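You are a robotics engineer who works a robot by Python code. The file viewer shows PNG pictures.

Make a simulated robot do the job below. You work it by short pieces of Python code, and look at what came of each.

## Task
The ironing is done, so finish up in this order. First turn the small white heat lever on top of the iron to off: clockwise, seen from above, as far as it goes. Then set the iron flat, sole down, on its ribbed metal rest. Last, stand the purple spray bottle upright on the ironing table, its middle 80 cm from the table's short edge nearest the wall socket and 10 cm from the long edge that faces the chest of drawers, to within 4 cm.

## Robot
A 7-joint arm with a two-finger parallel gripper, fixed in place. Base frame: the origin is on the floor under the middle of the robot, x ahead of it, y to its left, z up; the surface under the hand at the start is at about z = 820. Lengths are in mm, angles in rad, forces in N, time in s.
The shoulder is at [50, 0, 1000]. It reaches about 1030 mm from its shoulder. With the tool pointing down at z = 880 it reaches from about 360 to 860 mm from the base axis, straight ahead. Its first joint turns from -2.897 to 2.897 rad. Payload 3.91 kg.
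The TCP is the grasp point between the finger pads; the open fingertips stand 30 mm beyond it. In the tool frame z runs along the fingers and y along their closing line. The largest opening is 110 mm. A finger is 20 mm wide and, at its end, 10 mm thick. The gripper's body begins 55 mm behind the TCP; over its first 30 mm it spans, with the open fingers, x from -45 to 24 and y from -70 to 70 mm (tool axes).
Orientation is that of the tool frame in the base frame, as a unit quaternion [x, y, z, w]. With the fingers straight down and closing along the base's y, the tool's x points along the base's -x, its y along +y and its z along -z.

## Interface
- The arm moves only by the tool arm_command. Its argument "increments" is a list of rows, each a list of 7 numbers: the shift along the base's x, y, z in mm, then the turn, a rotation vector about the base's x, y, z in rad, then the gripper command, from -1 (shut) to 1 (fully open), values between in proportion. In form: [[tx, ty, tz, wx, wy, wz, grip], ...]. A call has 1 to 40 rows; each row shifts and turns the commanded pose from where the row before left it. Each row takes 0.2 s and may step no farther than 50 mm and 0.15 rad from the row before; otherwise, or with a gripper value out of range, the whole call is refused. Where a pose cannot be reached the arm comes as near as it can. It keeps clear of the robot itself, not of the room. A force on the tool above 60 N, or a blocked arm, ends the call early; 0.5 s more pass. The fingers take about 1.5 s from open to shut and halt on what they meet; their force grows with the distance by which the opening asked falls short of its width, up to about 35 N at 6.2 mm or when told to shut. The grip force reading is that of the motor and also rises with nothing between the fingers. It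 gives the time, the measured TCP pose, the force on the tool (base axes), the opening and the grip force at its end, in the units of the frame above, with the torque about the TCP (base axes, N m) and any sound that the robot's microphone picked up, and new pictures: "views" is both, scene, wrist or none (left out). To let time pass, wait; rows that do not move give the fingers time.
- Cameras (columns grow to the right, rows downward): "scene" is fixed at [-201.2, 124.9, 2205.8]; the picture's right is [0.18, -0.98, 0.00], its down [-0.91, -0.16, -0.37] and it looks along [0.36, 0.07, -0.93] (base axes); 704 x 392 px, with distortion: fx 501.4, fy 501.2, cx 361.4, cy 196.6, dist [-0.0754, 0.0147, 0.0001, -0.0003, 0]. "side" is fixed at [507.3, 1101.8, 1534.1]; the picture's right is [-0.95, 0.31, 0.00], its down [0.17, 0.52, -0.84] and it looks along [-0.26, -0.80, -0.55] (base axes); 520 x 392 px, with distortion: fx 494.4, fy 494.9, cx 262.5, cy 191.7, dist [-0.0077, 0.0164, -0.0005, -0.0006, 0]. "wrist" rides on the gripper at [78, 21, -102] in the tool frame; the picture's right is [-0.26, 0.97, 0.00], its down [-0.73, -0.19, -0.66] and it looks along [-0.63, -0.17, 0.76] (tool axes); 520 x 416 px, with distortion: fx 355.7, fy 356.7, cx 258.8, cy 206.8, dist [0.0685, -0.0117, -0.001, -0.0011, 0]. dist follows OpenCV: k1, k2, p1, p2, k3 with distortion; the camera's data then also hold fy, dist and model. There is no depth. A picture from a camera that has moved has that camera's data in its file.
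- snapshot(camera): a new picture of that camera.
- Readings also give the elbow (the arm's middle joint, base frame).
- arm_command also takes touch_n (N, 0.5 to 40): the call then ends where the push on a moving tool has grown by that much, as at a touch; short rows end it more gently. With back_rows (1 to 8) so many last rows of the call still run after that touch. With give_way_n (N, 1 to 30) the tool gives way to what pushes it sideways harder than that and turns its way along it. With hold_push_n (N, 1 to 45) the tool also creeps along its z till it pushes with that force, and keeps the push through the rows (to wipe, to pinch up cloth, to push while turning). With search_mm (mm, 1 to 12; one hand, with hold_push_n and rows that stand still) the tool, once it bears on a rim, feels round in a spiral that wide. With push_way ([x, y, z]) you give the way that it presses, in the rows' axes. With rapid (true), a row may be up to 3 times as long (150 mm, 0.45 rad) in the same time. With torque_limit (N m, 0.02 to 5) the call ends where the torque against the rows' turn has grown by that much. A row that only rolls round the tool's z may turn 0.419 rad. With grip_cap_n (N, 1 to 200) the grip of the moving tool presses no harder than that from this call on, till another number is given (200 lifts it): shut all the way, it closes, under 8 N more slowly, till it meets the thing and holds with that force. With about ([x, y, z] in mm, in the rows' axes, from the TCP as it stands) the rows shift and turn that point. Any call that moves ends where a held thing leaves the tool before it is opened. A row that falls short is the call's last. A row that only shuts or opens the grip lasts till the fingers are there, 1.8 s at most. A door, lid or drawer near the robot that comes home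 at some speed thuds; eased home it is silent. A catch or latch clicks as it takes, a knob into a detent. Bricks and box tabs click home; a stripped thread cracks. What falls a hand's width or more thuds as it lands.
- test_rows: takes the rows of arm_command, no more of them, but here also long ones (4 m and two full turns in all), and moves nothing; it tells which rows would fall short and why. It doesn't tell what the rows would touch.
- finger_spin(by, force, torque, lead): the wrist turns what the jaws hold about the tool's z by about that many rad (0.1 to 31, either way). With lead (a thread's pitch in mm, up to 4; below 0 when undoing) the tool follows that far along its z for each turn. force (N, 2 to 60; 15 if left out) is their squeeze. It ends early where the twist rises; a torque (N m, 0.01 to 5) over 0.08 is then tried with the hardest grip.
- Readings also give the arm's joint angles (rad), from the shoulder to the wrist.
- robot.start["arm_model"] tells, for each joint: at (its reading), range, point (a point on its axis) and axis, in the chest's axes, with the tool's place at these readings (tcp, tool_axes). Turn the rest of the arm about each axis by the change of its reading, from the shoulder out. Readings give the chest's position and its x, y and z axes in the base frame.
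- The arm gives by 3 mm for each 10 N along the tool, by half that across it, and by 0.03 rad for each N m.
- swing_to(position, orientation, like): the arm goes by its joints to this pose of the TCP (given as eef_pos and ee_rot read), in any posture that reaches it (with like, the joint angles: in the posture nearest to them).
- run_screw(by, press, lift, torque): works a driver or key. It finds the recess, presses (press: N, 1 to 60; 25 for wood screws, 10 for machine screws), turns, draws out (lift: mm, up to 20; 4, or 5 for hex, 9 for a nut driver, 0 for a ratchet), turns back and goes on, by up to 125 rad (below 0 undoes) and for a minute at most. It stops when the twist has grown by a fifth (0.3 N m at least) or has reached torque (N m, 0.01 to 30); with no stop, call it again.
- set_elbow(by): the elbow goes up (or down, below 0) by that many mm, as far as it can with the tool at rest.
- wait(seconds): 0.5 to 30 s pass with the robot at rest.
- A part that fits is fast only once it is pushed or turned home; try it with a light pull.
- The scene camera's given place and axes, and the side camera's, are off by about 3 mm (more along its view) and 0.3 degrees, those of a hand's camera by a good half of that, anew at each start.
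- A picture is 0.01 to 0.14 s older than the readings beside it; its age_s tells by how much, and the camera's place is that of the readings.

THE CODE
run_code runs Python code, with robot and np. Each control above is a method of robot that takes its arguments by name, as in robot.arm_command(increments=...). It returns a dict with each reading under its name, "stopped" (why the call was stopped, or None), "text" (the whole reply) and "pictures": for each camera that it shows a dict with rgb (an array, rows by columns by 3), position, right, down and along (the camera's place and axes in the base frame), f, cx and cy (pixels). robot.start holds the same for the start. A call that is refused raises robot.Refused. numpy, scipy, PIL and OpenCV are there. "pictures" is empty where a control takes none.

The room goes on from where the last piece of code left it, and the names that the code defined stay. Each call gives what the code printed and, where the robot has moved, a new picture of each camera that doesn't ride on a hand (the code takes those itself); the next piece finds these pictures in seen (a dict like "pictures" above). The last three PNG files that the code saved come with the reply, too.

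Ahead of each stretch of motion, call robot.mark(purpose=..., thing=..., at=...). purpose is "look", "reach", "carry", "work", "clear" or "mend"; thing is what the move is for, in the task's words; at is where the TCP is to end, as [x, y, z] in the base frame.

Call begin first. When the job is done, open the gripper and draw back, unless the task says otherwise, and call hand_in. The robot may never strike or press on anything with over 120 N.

Request:
begin()

```text
The code runs in /workdir/runs/start0.
time_s: 0.0
eef_pos: [329.5, 434.0, 1087.5]
ee_rot: [-0.001, 1.0, 0.0, 0.0]
ft_force: [-0.6, 0.0, -0.5]
wrist_torque: [-0.03, -0.02, -0.01]
finger_gap: 109.8
gripper_force: 0.0
joint angles: [-1.007, 0.216, -0.012, 1.73, 0.003, 1.196, 0.995]
elbow: [117.3, 109.8, 1401.9]
chest position: [0.2, 1.0, 1000.3]
chest axes: [[1.0, 0.0, 0.0], [0.0, 1.0, -0.0001], [0.0, 0.0001, 1.0]]
at 0 s; pictures: scene, side
```

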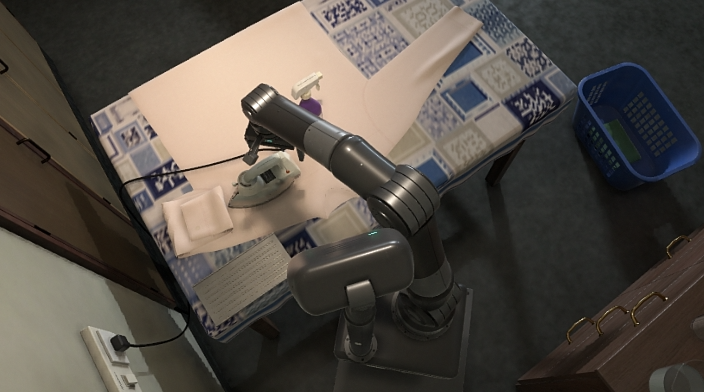

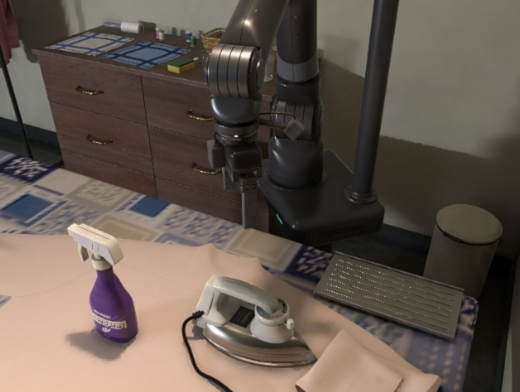

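```python
import cv2, json
from PIL import Image
print(robot.start.keys())
print(robot.start['text'])
print(robot.start['arm_model'])
P0={}
for c in ['scene','side','wrist']:
    r=robot.snapshot(camera=c)
    P0[c]=r['pictures'][c]
    print(c,{k:v for k,v in P0[c].items() if k!='rgb'})
def save(p,name,s=2,box=None):
    im=p['rgb'] if isinstance(p,dict) else p
    if box: im=im[box[1]:box[3],box[0]:box[2]]
    im=cv2.resize(np.ascontiguousarray(im),None,fx=s,fy=s,interpolation=cv2.INTER_CUBIC)
    Image.fromarray(im).save(name)
save(P0['scene'],'a.png',2.5);save(P0['side'],'b.png',3);save(P0['wrist'],'c.png',3)
```

```text
dict_keys(['stopped', 'text', 'time_s', 'eef_pos', 'ee_rot', 'ft_force', 'wrist_torque', 'finger_gap', 'gripper_force', 'joint angles', 'elbow', 'chest position', 'chest axes', 'pictures', 'arm_model'])
time_s: 0.0
eef_pos: [329.5, 434.0, 1087.5]
ee_rot: [-0.001, 1.0, 0.0, 0.0]
ft_force: [-0.6, 0.0, -0.5]
wrist_torque: [-0.03, -0.02, -0.01]
finger_gap: 109.8
gripper_force: 0.0
joint angles: [-1.007, 0.216, -0.012, 1.73, 0.003, 1.196, 0.995]
elbow: [117.3, 109.8, 1401.9]
chest position: [0.2, 1.0, 1000.3]
chest axes: [[1.0, 0.0, 0.0], [0.0, 1.0, -0.0001], [0.0, 0.0001, 1.0]]
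{'at': [-1.00758, 0.21607, -0.01204, 1.72962, 0.00279, 1.1959, 0.99466], 'range': [[-2.86234, 2.86234], [-1.46608, 2.05949], [-2.56563, 2.56563], [0.03491, 2.56563], [-2.86234, 2.86234], [-2.00713, 2.00713], [-3.00197, 3.00197]], 'point': [[50.0, -0.1, -179.8], [50.0, -0.1, 0.2], [64.4, 22.8, 123.3], [119.1, 108.5, 402.0], [191.8, 220.6, 392.0], [329.7, 432.9, 292.4], [329.7, 432.9, 222.4]], 'axis': [[0.0, 0.0001, -1.0], [-0.8455, 0.5339, 0.0], [0.1145, 0.1812, 0.9768], [-0.8392, 0.5439, -0.0026], [0.5069, 0.7804, -0.3662], [-0.8386, 0.5447, -0.0001], [0.0001, 0.0, -1.0]], 'slides': [False, False, False, False, False, False, False], 'tcp': [329.7, 432.9, 87.4], 'tool_axes': [[-1.0, -0.0001, -0.0001], [-0.0001, 1.0, 0.0], [0.0001, 0.0, -1.0]]}
scene {'position': array([-201.2,  124.9, 2205.8]), 'right': array([ 0.1765, -0.9843,  0.    ]), 'down': array([-0.9144, -0.164 , -0.3701]), 'along': array([ 0.3643,  0.0653, -0.929 ]), 'f': 501.4, 'cx': 361.4, 'cy': 196.6, 'fy': 501.2, 'dist': array([-0.0754,  0.0147,  0.0001, -0.0003,  0.    ]), 'model': 'radial', 'age_s': 0.025}
side {'position': array([ 507.3, 1101.8, 1534.1]), 'right': array([-0.9511,  0.309 ,  0.    ]), 'down': array([ 0.1687,  0.5193, -0.8377]), 'along': array([-0.2589, -0.7967, -0.5461]), 'f': 494.4, 'cx': 262.5, 'cy': 191.7, 'fy': 494.9, 'dist': array([-0.0077,  0.0164, -0.0005, -0.0006,  0.    ]), 'model': 'radial', 'age_s': 0.041}
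wrist {'position': array([ 251.1,  453.7, 1188.6]), 'right': array([ 0.2564,  0.9665, -0.0018]), 'down': array([ 0.7295, -0.1923,  0.6564]), 'along': array([ 0.6341, -0.1697, -0.7544]), 'f': 355.7, 'cx': 258.8, 'cy': 206.8, 'fy': 356.7, 'dist': array([ 0.0685, -0.0117, -0.001 , -0.0011,  0.    ]), 'model': 'radial', 'age_s': 0.025}
at 0 s; pictures: a.png, b.png, c.png
```

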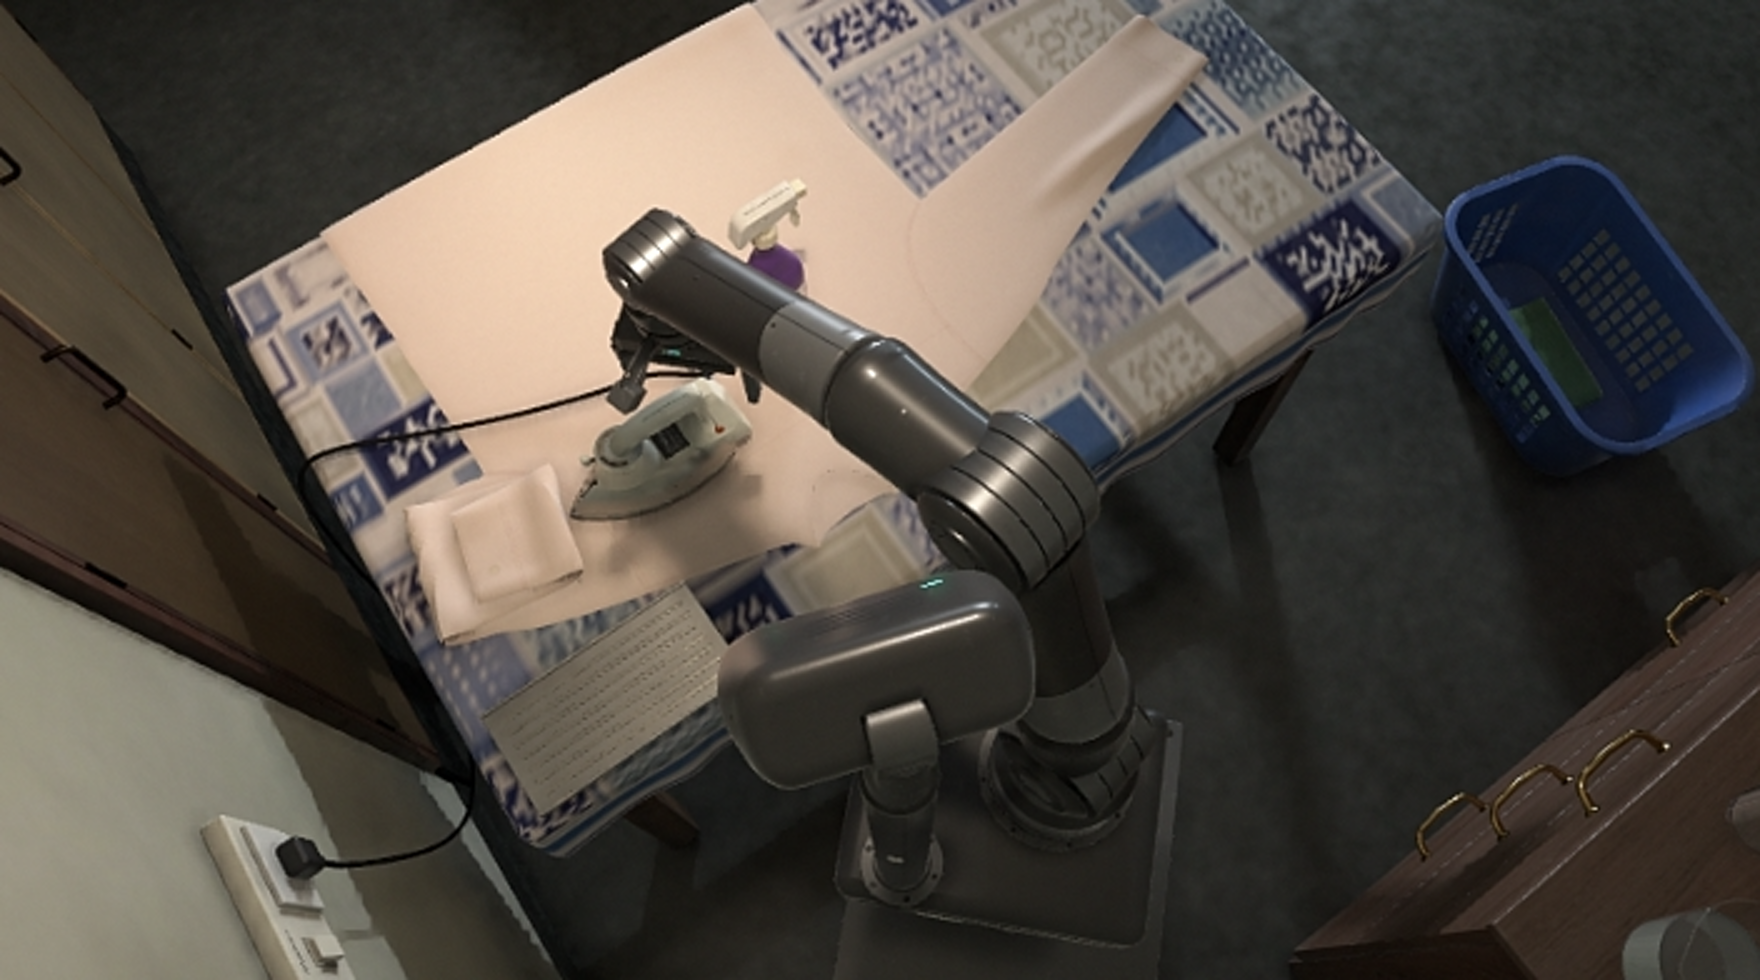

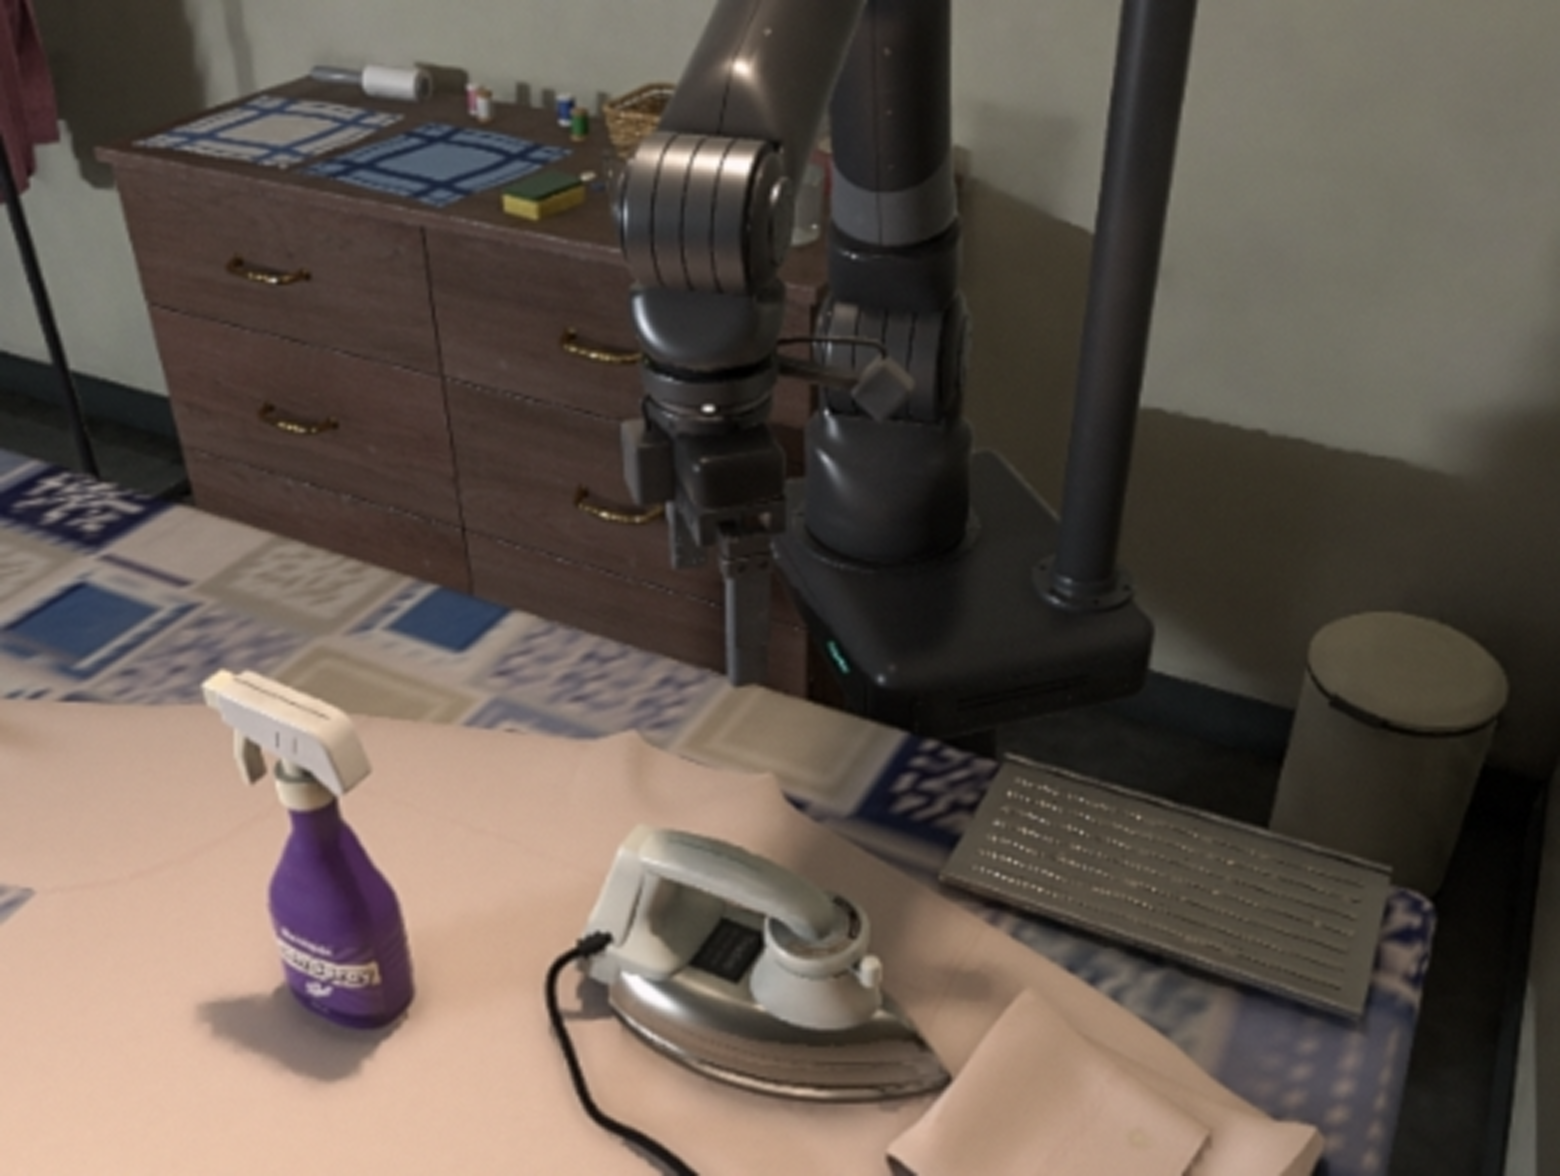

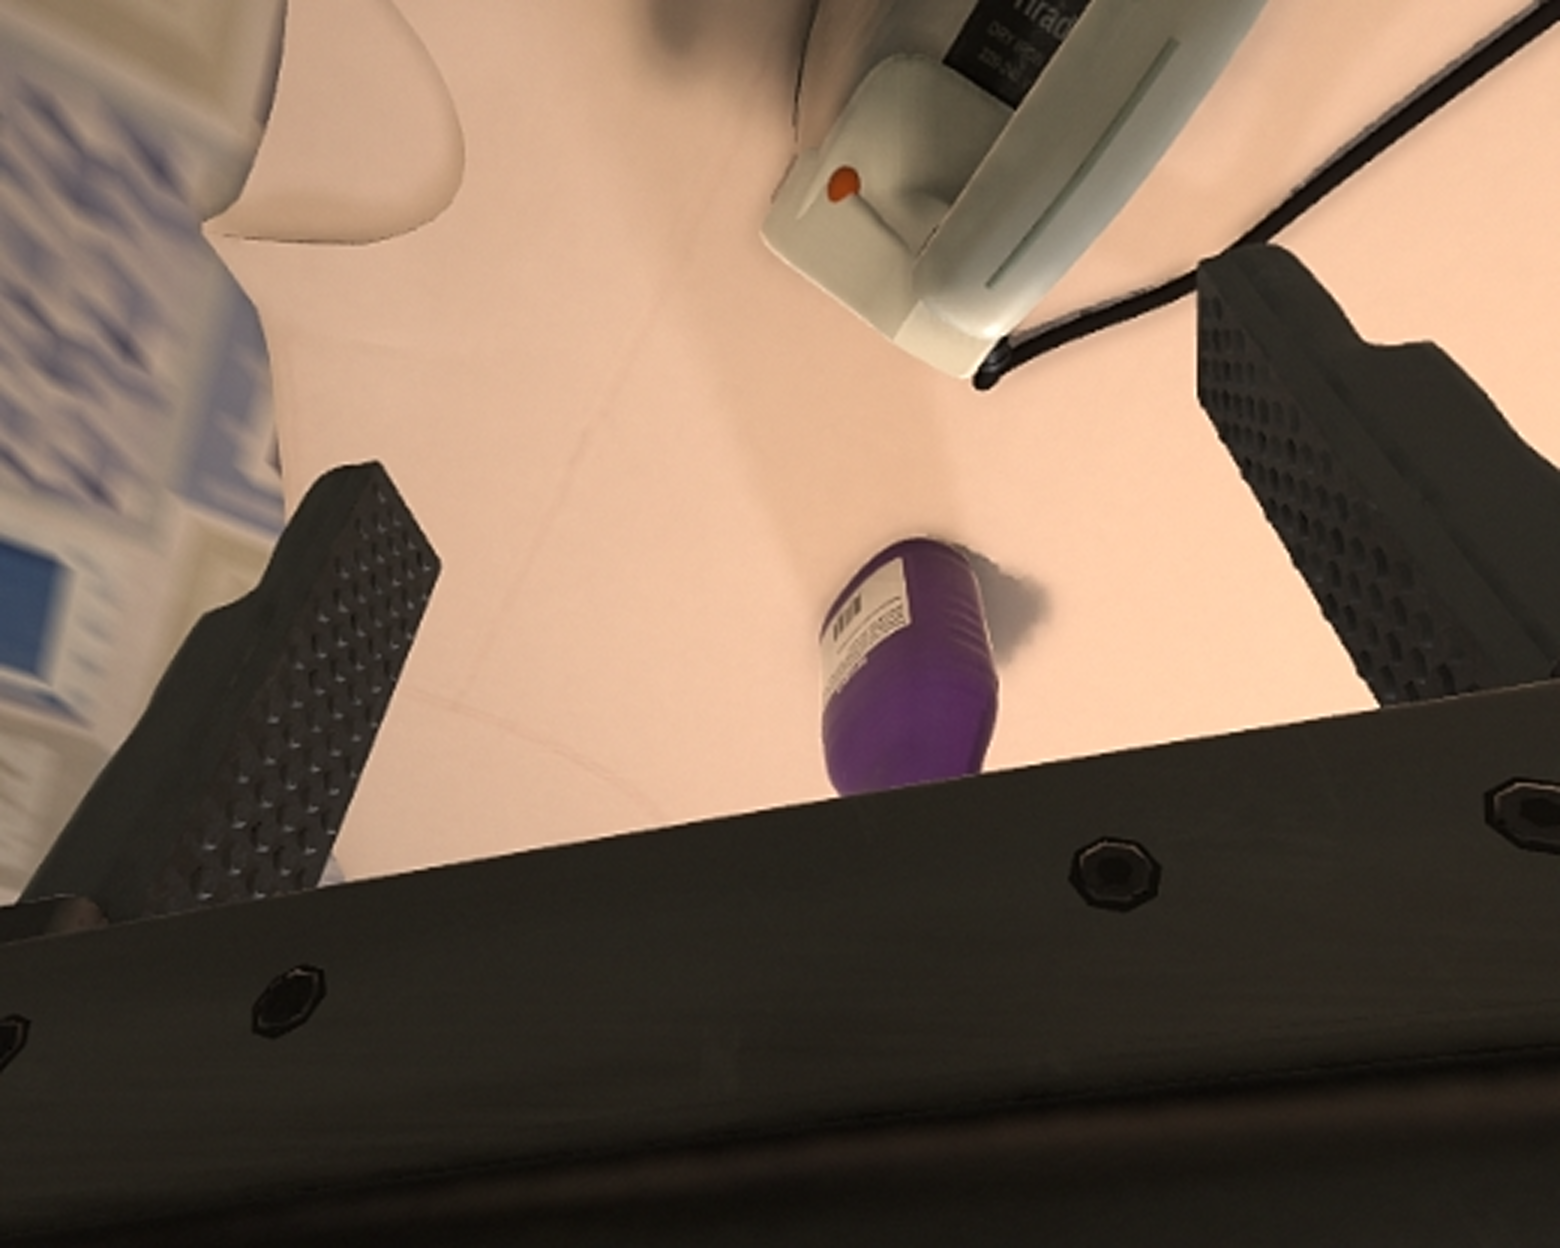

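```python
def avg(c,n=8):
    ps=[robot.snapshot(camera=c)['pictures'][c] for i in range(n)]
    p=dict(ps[-1]); p['rgb']=np.clip(np.mean([q['rgb'].astype(float) for q in ps],0)+.5,0,255).astype(np.uint8); return p
A0={c:avg(c) for c in ['scene','side','wrist']}
def K(p): return np.array([[p['f'],0,p['cx']],[0,p['fy'],p['cy']],[0,0,1.]])
def Rm(p):
    M=np.array([p['right'],p['down'],p['along']]); U,S,V=np.linalg.svd(M); return U@V
def ray(p,uv):
    n=cv2.undistortPoints(np.array([[uv]],float),K(p),np.array(p['dist'],float))[0,0]
    d=Rm(p).T@np.array([n[0],n[1],1]); return np.array(p['position']),d/np.linalg.norm(d)
def onz(p,uv,z):
    o,d=ray(p,uv); return o+d*(z-o[2])/d[2]
def proj(p,X):
    X=np.atleast_2d(np.array(X,float)); c=(X-p['position'])@Rm(p).T
    return cv2.projectPoints(c,np.zeros(3),np.zeros(3),K(p),np.array(p['dist'],float))[0][:,0]
def tri(*obs):
    A=np.zeros((3,3));b=np.zeros(3);rs=[]
    for p,uv in obs:
        o,d=ray(p,uv);M=np.eye(3)-np.outer(d,d);A+=M;b+=M@o;rs.append((o,M))
    X=np.linalg.solve(A,b); return X,[round(float(np.linalg.norm(M@(X-o))),1) for o,M in rs]
def zoom(p,name,box,s,step=10,pts=None,gamma=1.0,grid=True):
    im=p['rgb'][box[1]:box[3],box[0]:box[2]]
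    im=(255*(im/255.)**gamma).astype(np.uint8)
    im=cv2.resize(np.ascontiguousarray(im),None,fx=s,fy=s,interpolation=cv2.INTER_LANCZOS4)
    if grid:
      for u in range(-(-box[0]//step)*step,box[2],step):
        x=int((u-box[0]+.5)*s); cv2.line(im,(x,0),(x,10),(0,255,0),1); cv2.putText(im,str(u),(x-12,24),0,.45,(0,255,0),1)
        for v in range(-(-box[1]//step)*step,box[3],step):
            y=int((v-box[1]+.5)*s); cv2.circle(im,(x,y),1,(0,255,0),-1)
      for v in range(-(-box[1]//step)*step,box[3],step):
        y=int((v-box[1]+.5)*s); cv2.line(im,(0,y),(10,y),(0,255,0),1); cv2.putText(im,str(v),(12,y+4),0,.45,(0,255,0),1)
    if pts is not None:
        for uv in proj(p,pts):
            if np.all(np.abs(uv)<5000): cv2.circle(im,(int((uv[0]-box[0]+.5)*s),int((uv[1]-box[1]+.5)*s)),2,(255,0,0),-1)
    Image.fromarray(im).save(name)
np.set_printoptions(precision=3,suppress=True)
zoom(A0['scene'],'a.png',(215,135,315,220),13,gamma=.8)
zoom(A0['side'],'b.png',(180,265,330,375),10,gamma=.8)
```

```text
at 0 s; pictures: a.png, b.png
```

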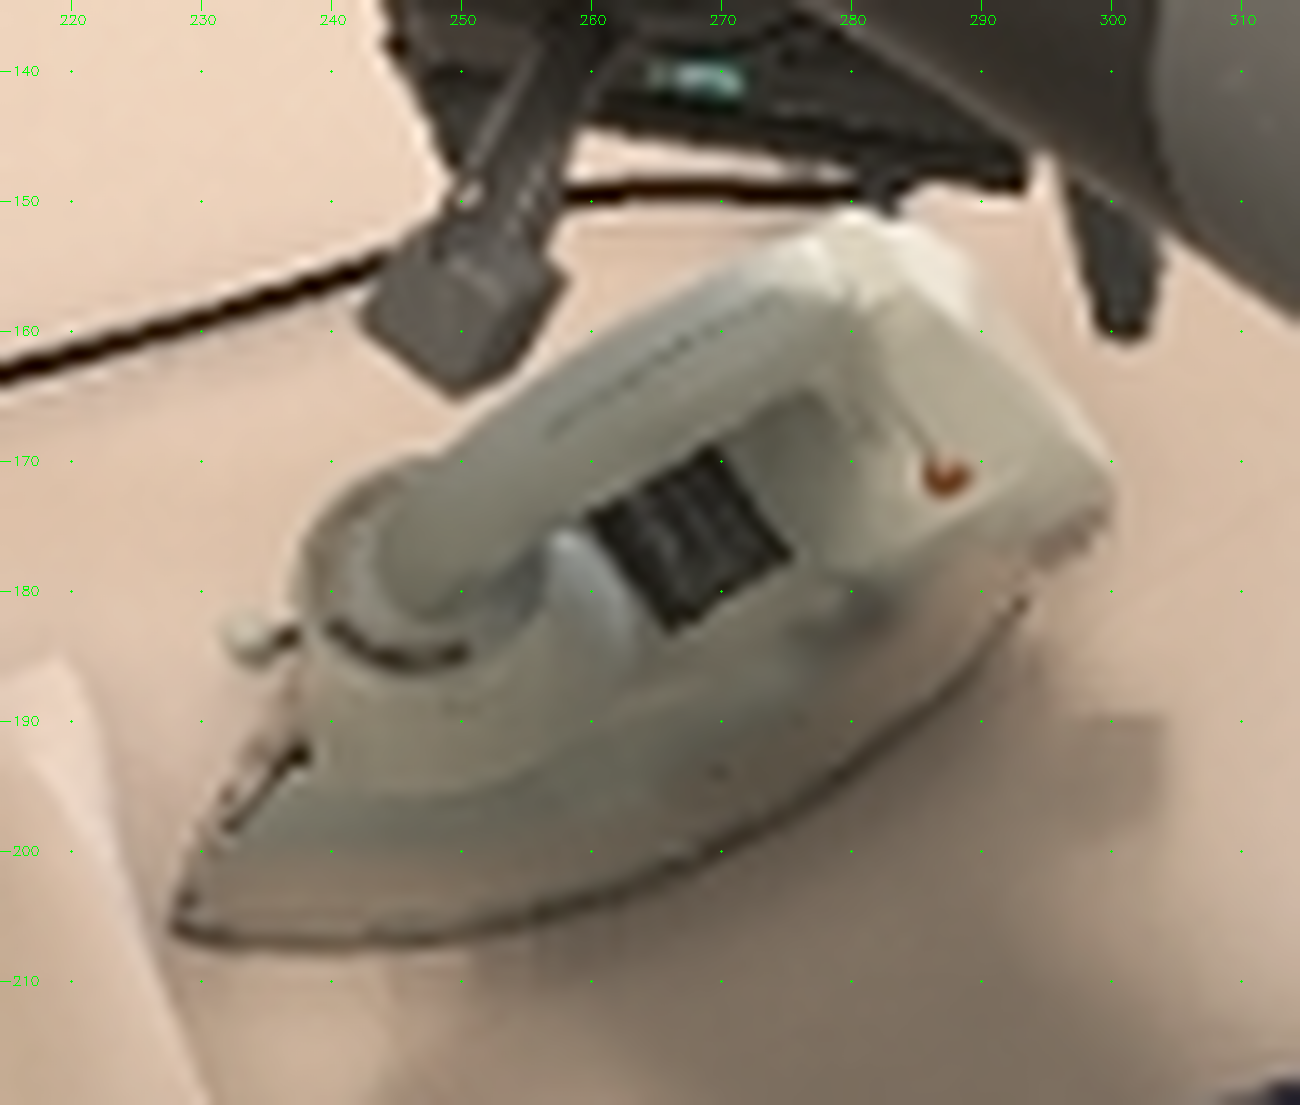

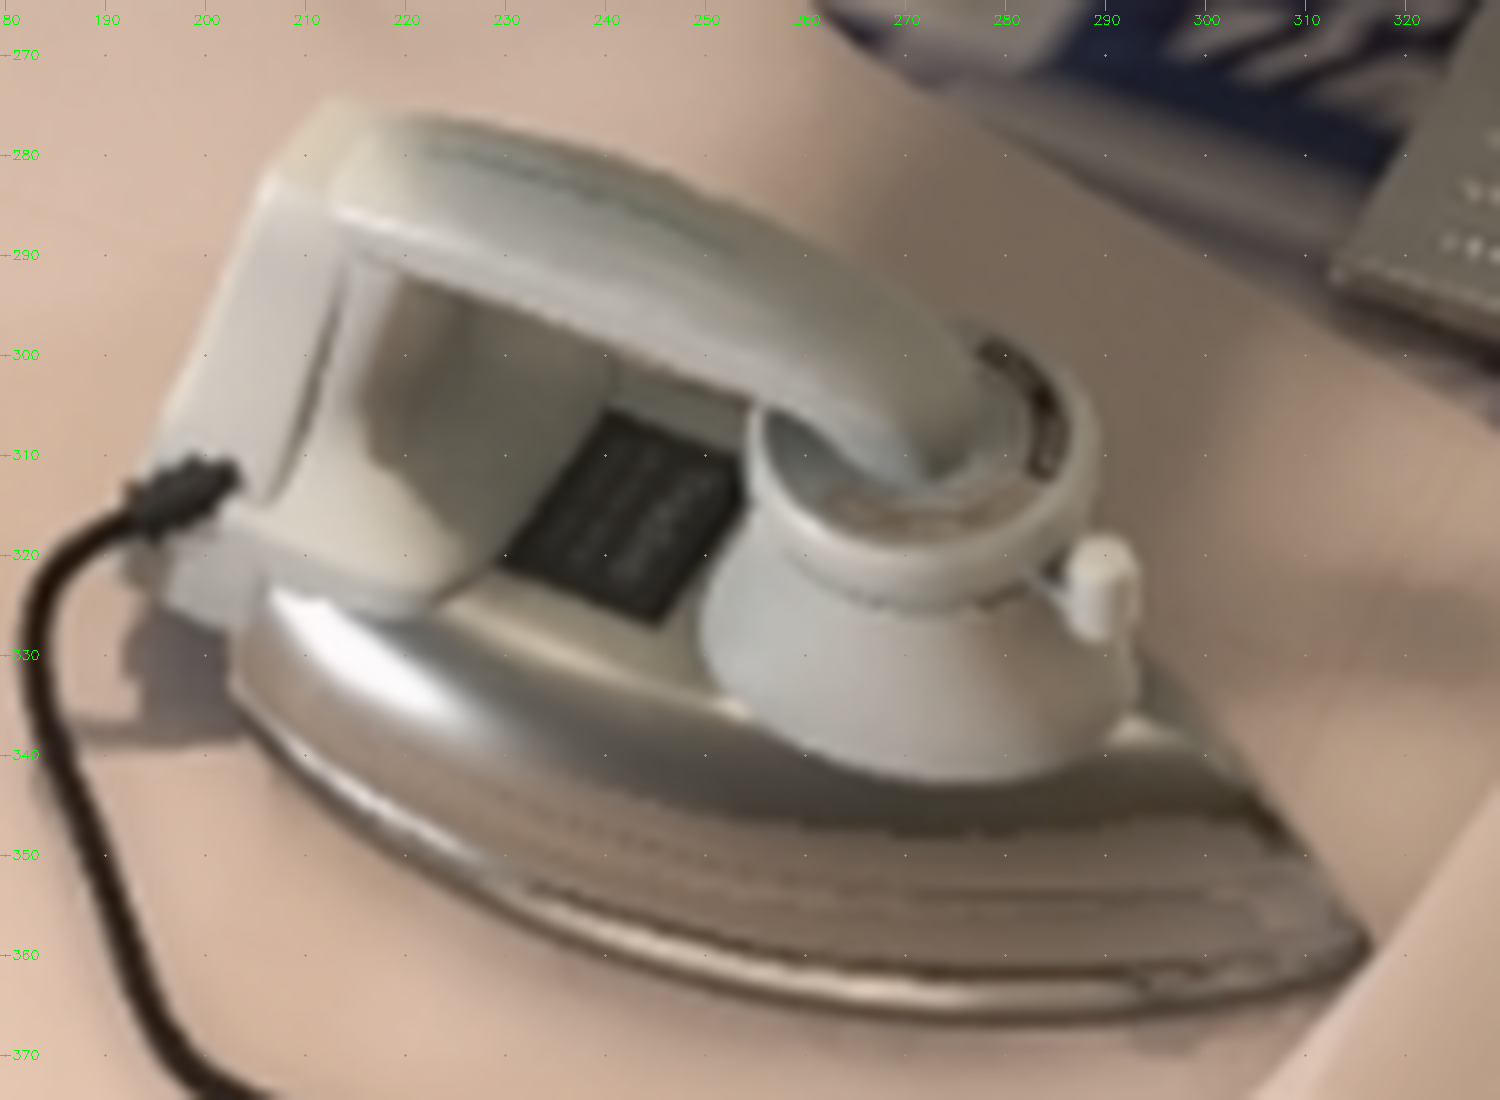

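```python
S,D,W=A0['scene'],A0['side'],A0['wrist']
print('knob',tri((S,(233.6,183.3)),(D,(289.8,323.2))))
print('tip',tri((S,(228,206)),(D,(316.7,360))))
print('label',tri((S,(275.3,177.2)),(D,(240,305.3))), tri((S,(275.3,177.2)),(D,(240,305.3)),(W,(943/3-.33,63/3-.33))))
print('black arc ends',tri((S,(239.8,182.5)),(D,(283.5,312))),tri((S,(250.5,184.7)),(D,(277.5,299))))
print('groove',tri((S,(274,157.7)),(D,(222.5,279.5)),(W,(989/3-.33,287/3-.33))),tri((S,(256.7,167.7)),(W,(1174/3-.33,38/3-.33))))
print('lamp',tri((S,(287.3,171.3)),(W,(844/3-.33,184/3-.33))))
zoom(S,'a.png',(180,220,310,350),9,gamma=.7)
zoom(D,'b.png',(300,235,490,360),8,gamma=.7)
zoom(D,'c.png',(50,210,160,355),8,gamma=.8)
```

```text
knob (array([287.162, 578.895, 905.368]), [2.7, 2.7])
tip (array([243.856, 603.58 , 824.644]), [3.0, 3.0])
label (array([344.008, 477.034, 864.29 ]), [3.6, 3.6]) (array([342.856, 476.629, 863.564]), [2.8, 4.6, 2.3])
black arc ends (array([290.567, 559.326, 912.7  ]), [3.4, 3.4]) (array([289.805, 527.725, 912.23 ]), [3.6, 3.6])
groove (array([373.075, 475.643, 935.287]), [3.8, 3.9, 1.0]) (array([325.23 , 514.664, 948.709]), [0.6, 0.6])
lamp (array([358.162, 444.006, 881.325]), [0.0, 0.0])
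at 0 s; pictures: a.png, b.png, c.png
```

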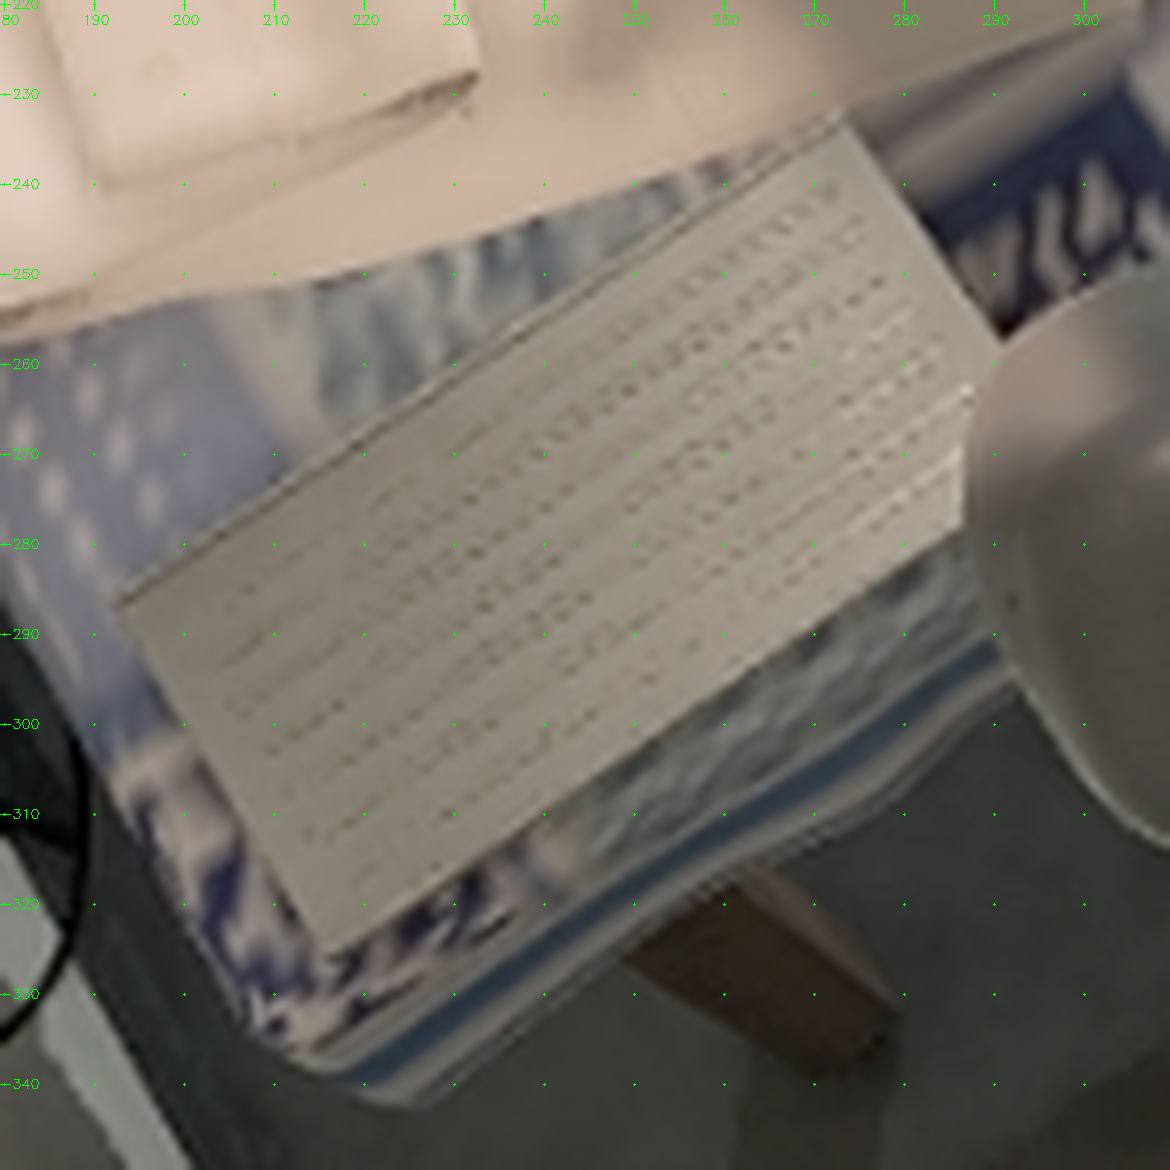

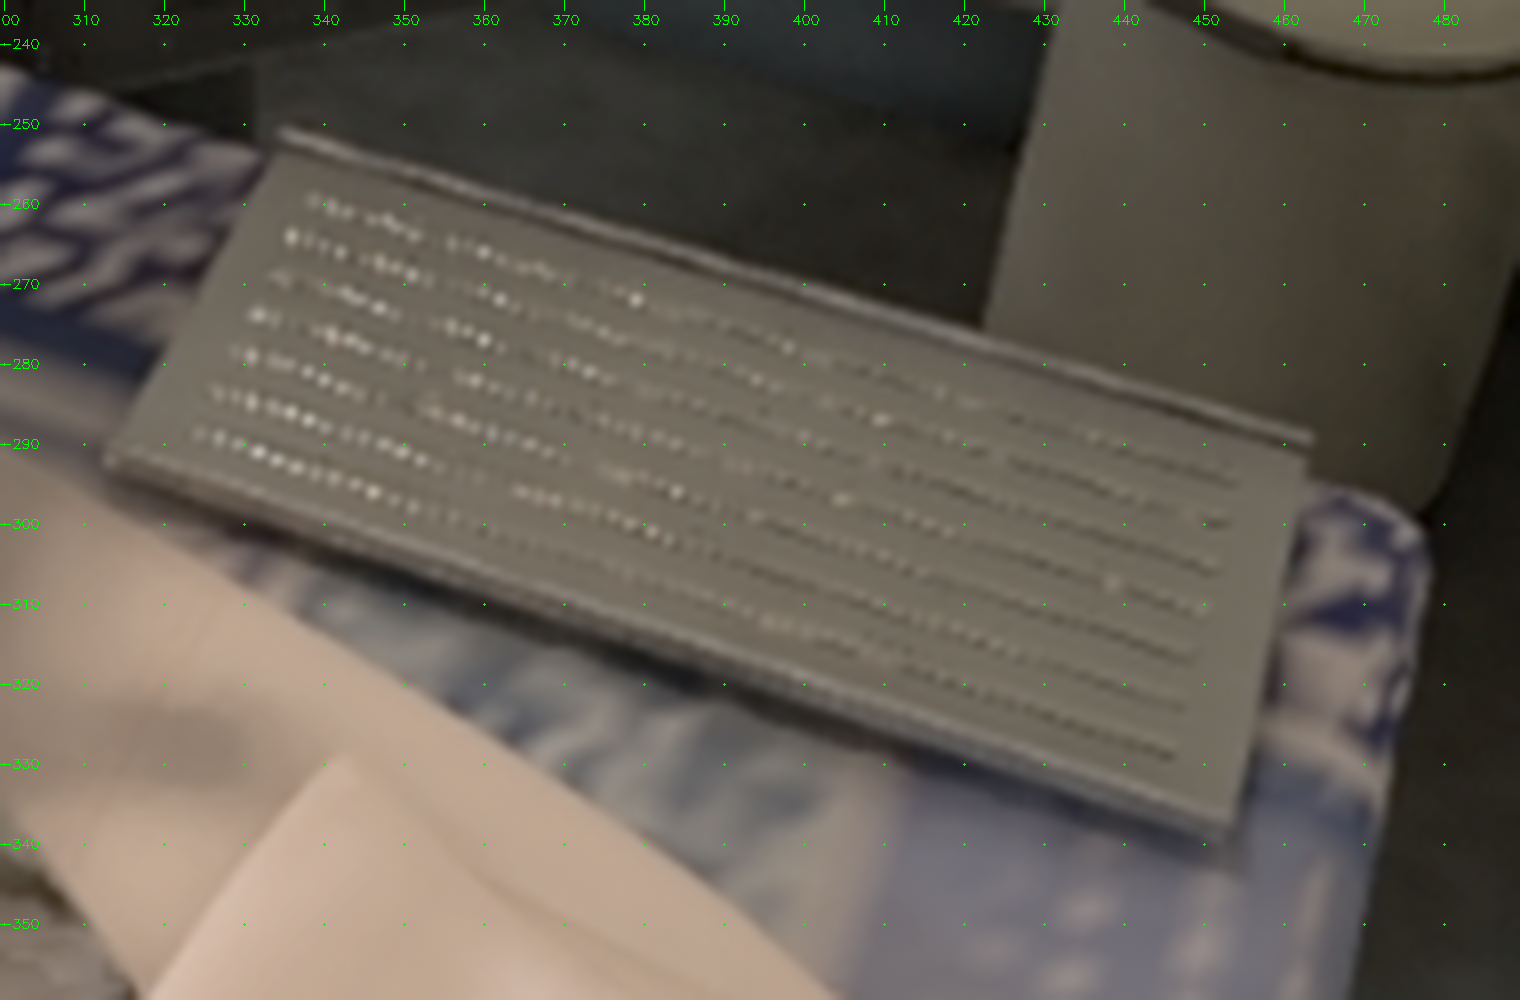

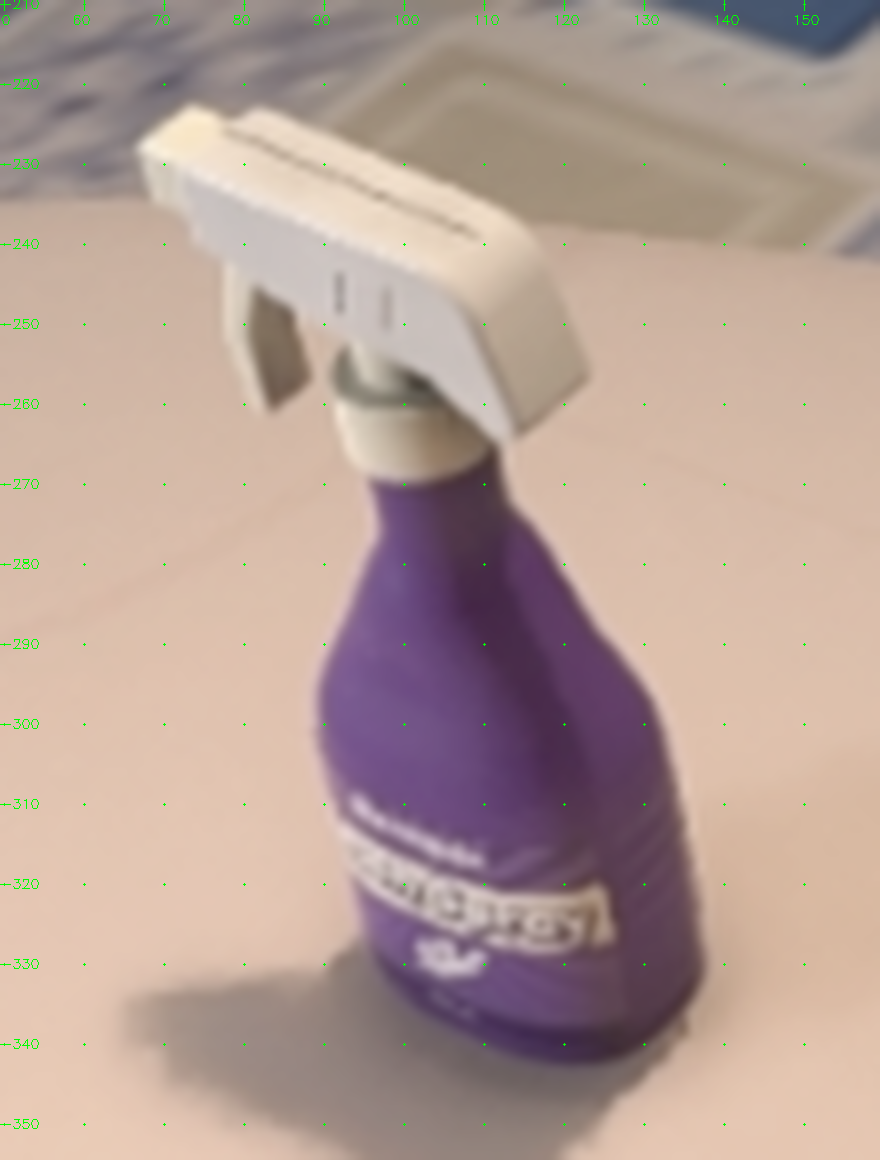

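```python
print('rest',tri((S,(273,232)),(D,(313,291))),tri((S,(192,286.5)),(D,(453,338.5))),tri((S,(216,326)),(D,(463.5,288.7))))
print(onz(D,(334.5,250.5),838))
def ortho(p,z,xr,yr,s,name=None,gamma=.8,step=100):
    xs=np.arange(xr[1],xr[0],-1/s);ys=np.arange(yr[1],yr[0],-1/s)
    X,Y=np.meshgrid(xs,ys,indexing='ij')
    Pn=np.stack([X.ravel(),Y.ravel(),np.full(X.size,z)],1)
    c=(Pn-p['position'])@Rm(p).T; x=c[:,0]/c[:,2];y=c[:,1]/c[:,2];r2=x*x+y*y;k=p['dist']
    g=1+k[0]*r2+k[1]*r2*r2
    u=p['f']*(x*g+2*k[2]*x*y+k[3]*(r2+2*x*x))+p['cx'];v=p['fy']*(y*g+k[2]*(r2+2*y*y)+2*k[3]*x*y)+p['cy']
    bad=(c[:,2]<=0)|(r2>1.5);u[bad]=-10
    im=cv2.remap(p['rgb'],u.reshape(X.shape).astype('f4'),v.reshape(X.shape).astype('f4'),cv2.INTER_CUBIC)
    im=np.ascontiguousarray((255*(im/255.)**gamma).astype(np.uint8))
    for x in range(-(-xr[0]//step)*step,xr[1],step):
        cv2.putText(im,'x%d'%x,(2,int((xr[1]-x)*s)+4),0,.45,(0,255,0),1)
        for y in range(-(-yr[0]//step)*step,yr[1],step):
            cv2.drawMarker(im,(int((yr[1]-y)*s),int((xr[1]-x)*s)),(0,255,0),0,5,1)
    for y in range(-(-yr[0]//step)*step,yr[1],step): cv2.putText(im,'y%d'%y,(int((yr[1]-y)*s)-15,12),0,.45,(0,255,0),1)
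    if name: Image.fromarray(im).save(name)
    return im
ortho(S,820,(-300,1250),(-600,1100),.9,'a.png')
ortho(D,820,(-300,900),(-400,800),1.1,'b.png')
zoom(S,'c.png',(280,60,340,125),14,gamma=.9)
```

```text
rest (array([187.556, 451.658, 829.682]), [2.5, 2.5]) (array([ -7.711, 637.73 , 826.378]), [2.8, 2.8]) (array([-100.739,  540.375,  831.443]), [2.0, 2.0])
[100.407 357.967 838.   ]
at 0 s; pictures: a.png, b.png, c.png
```

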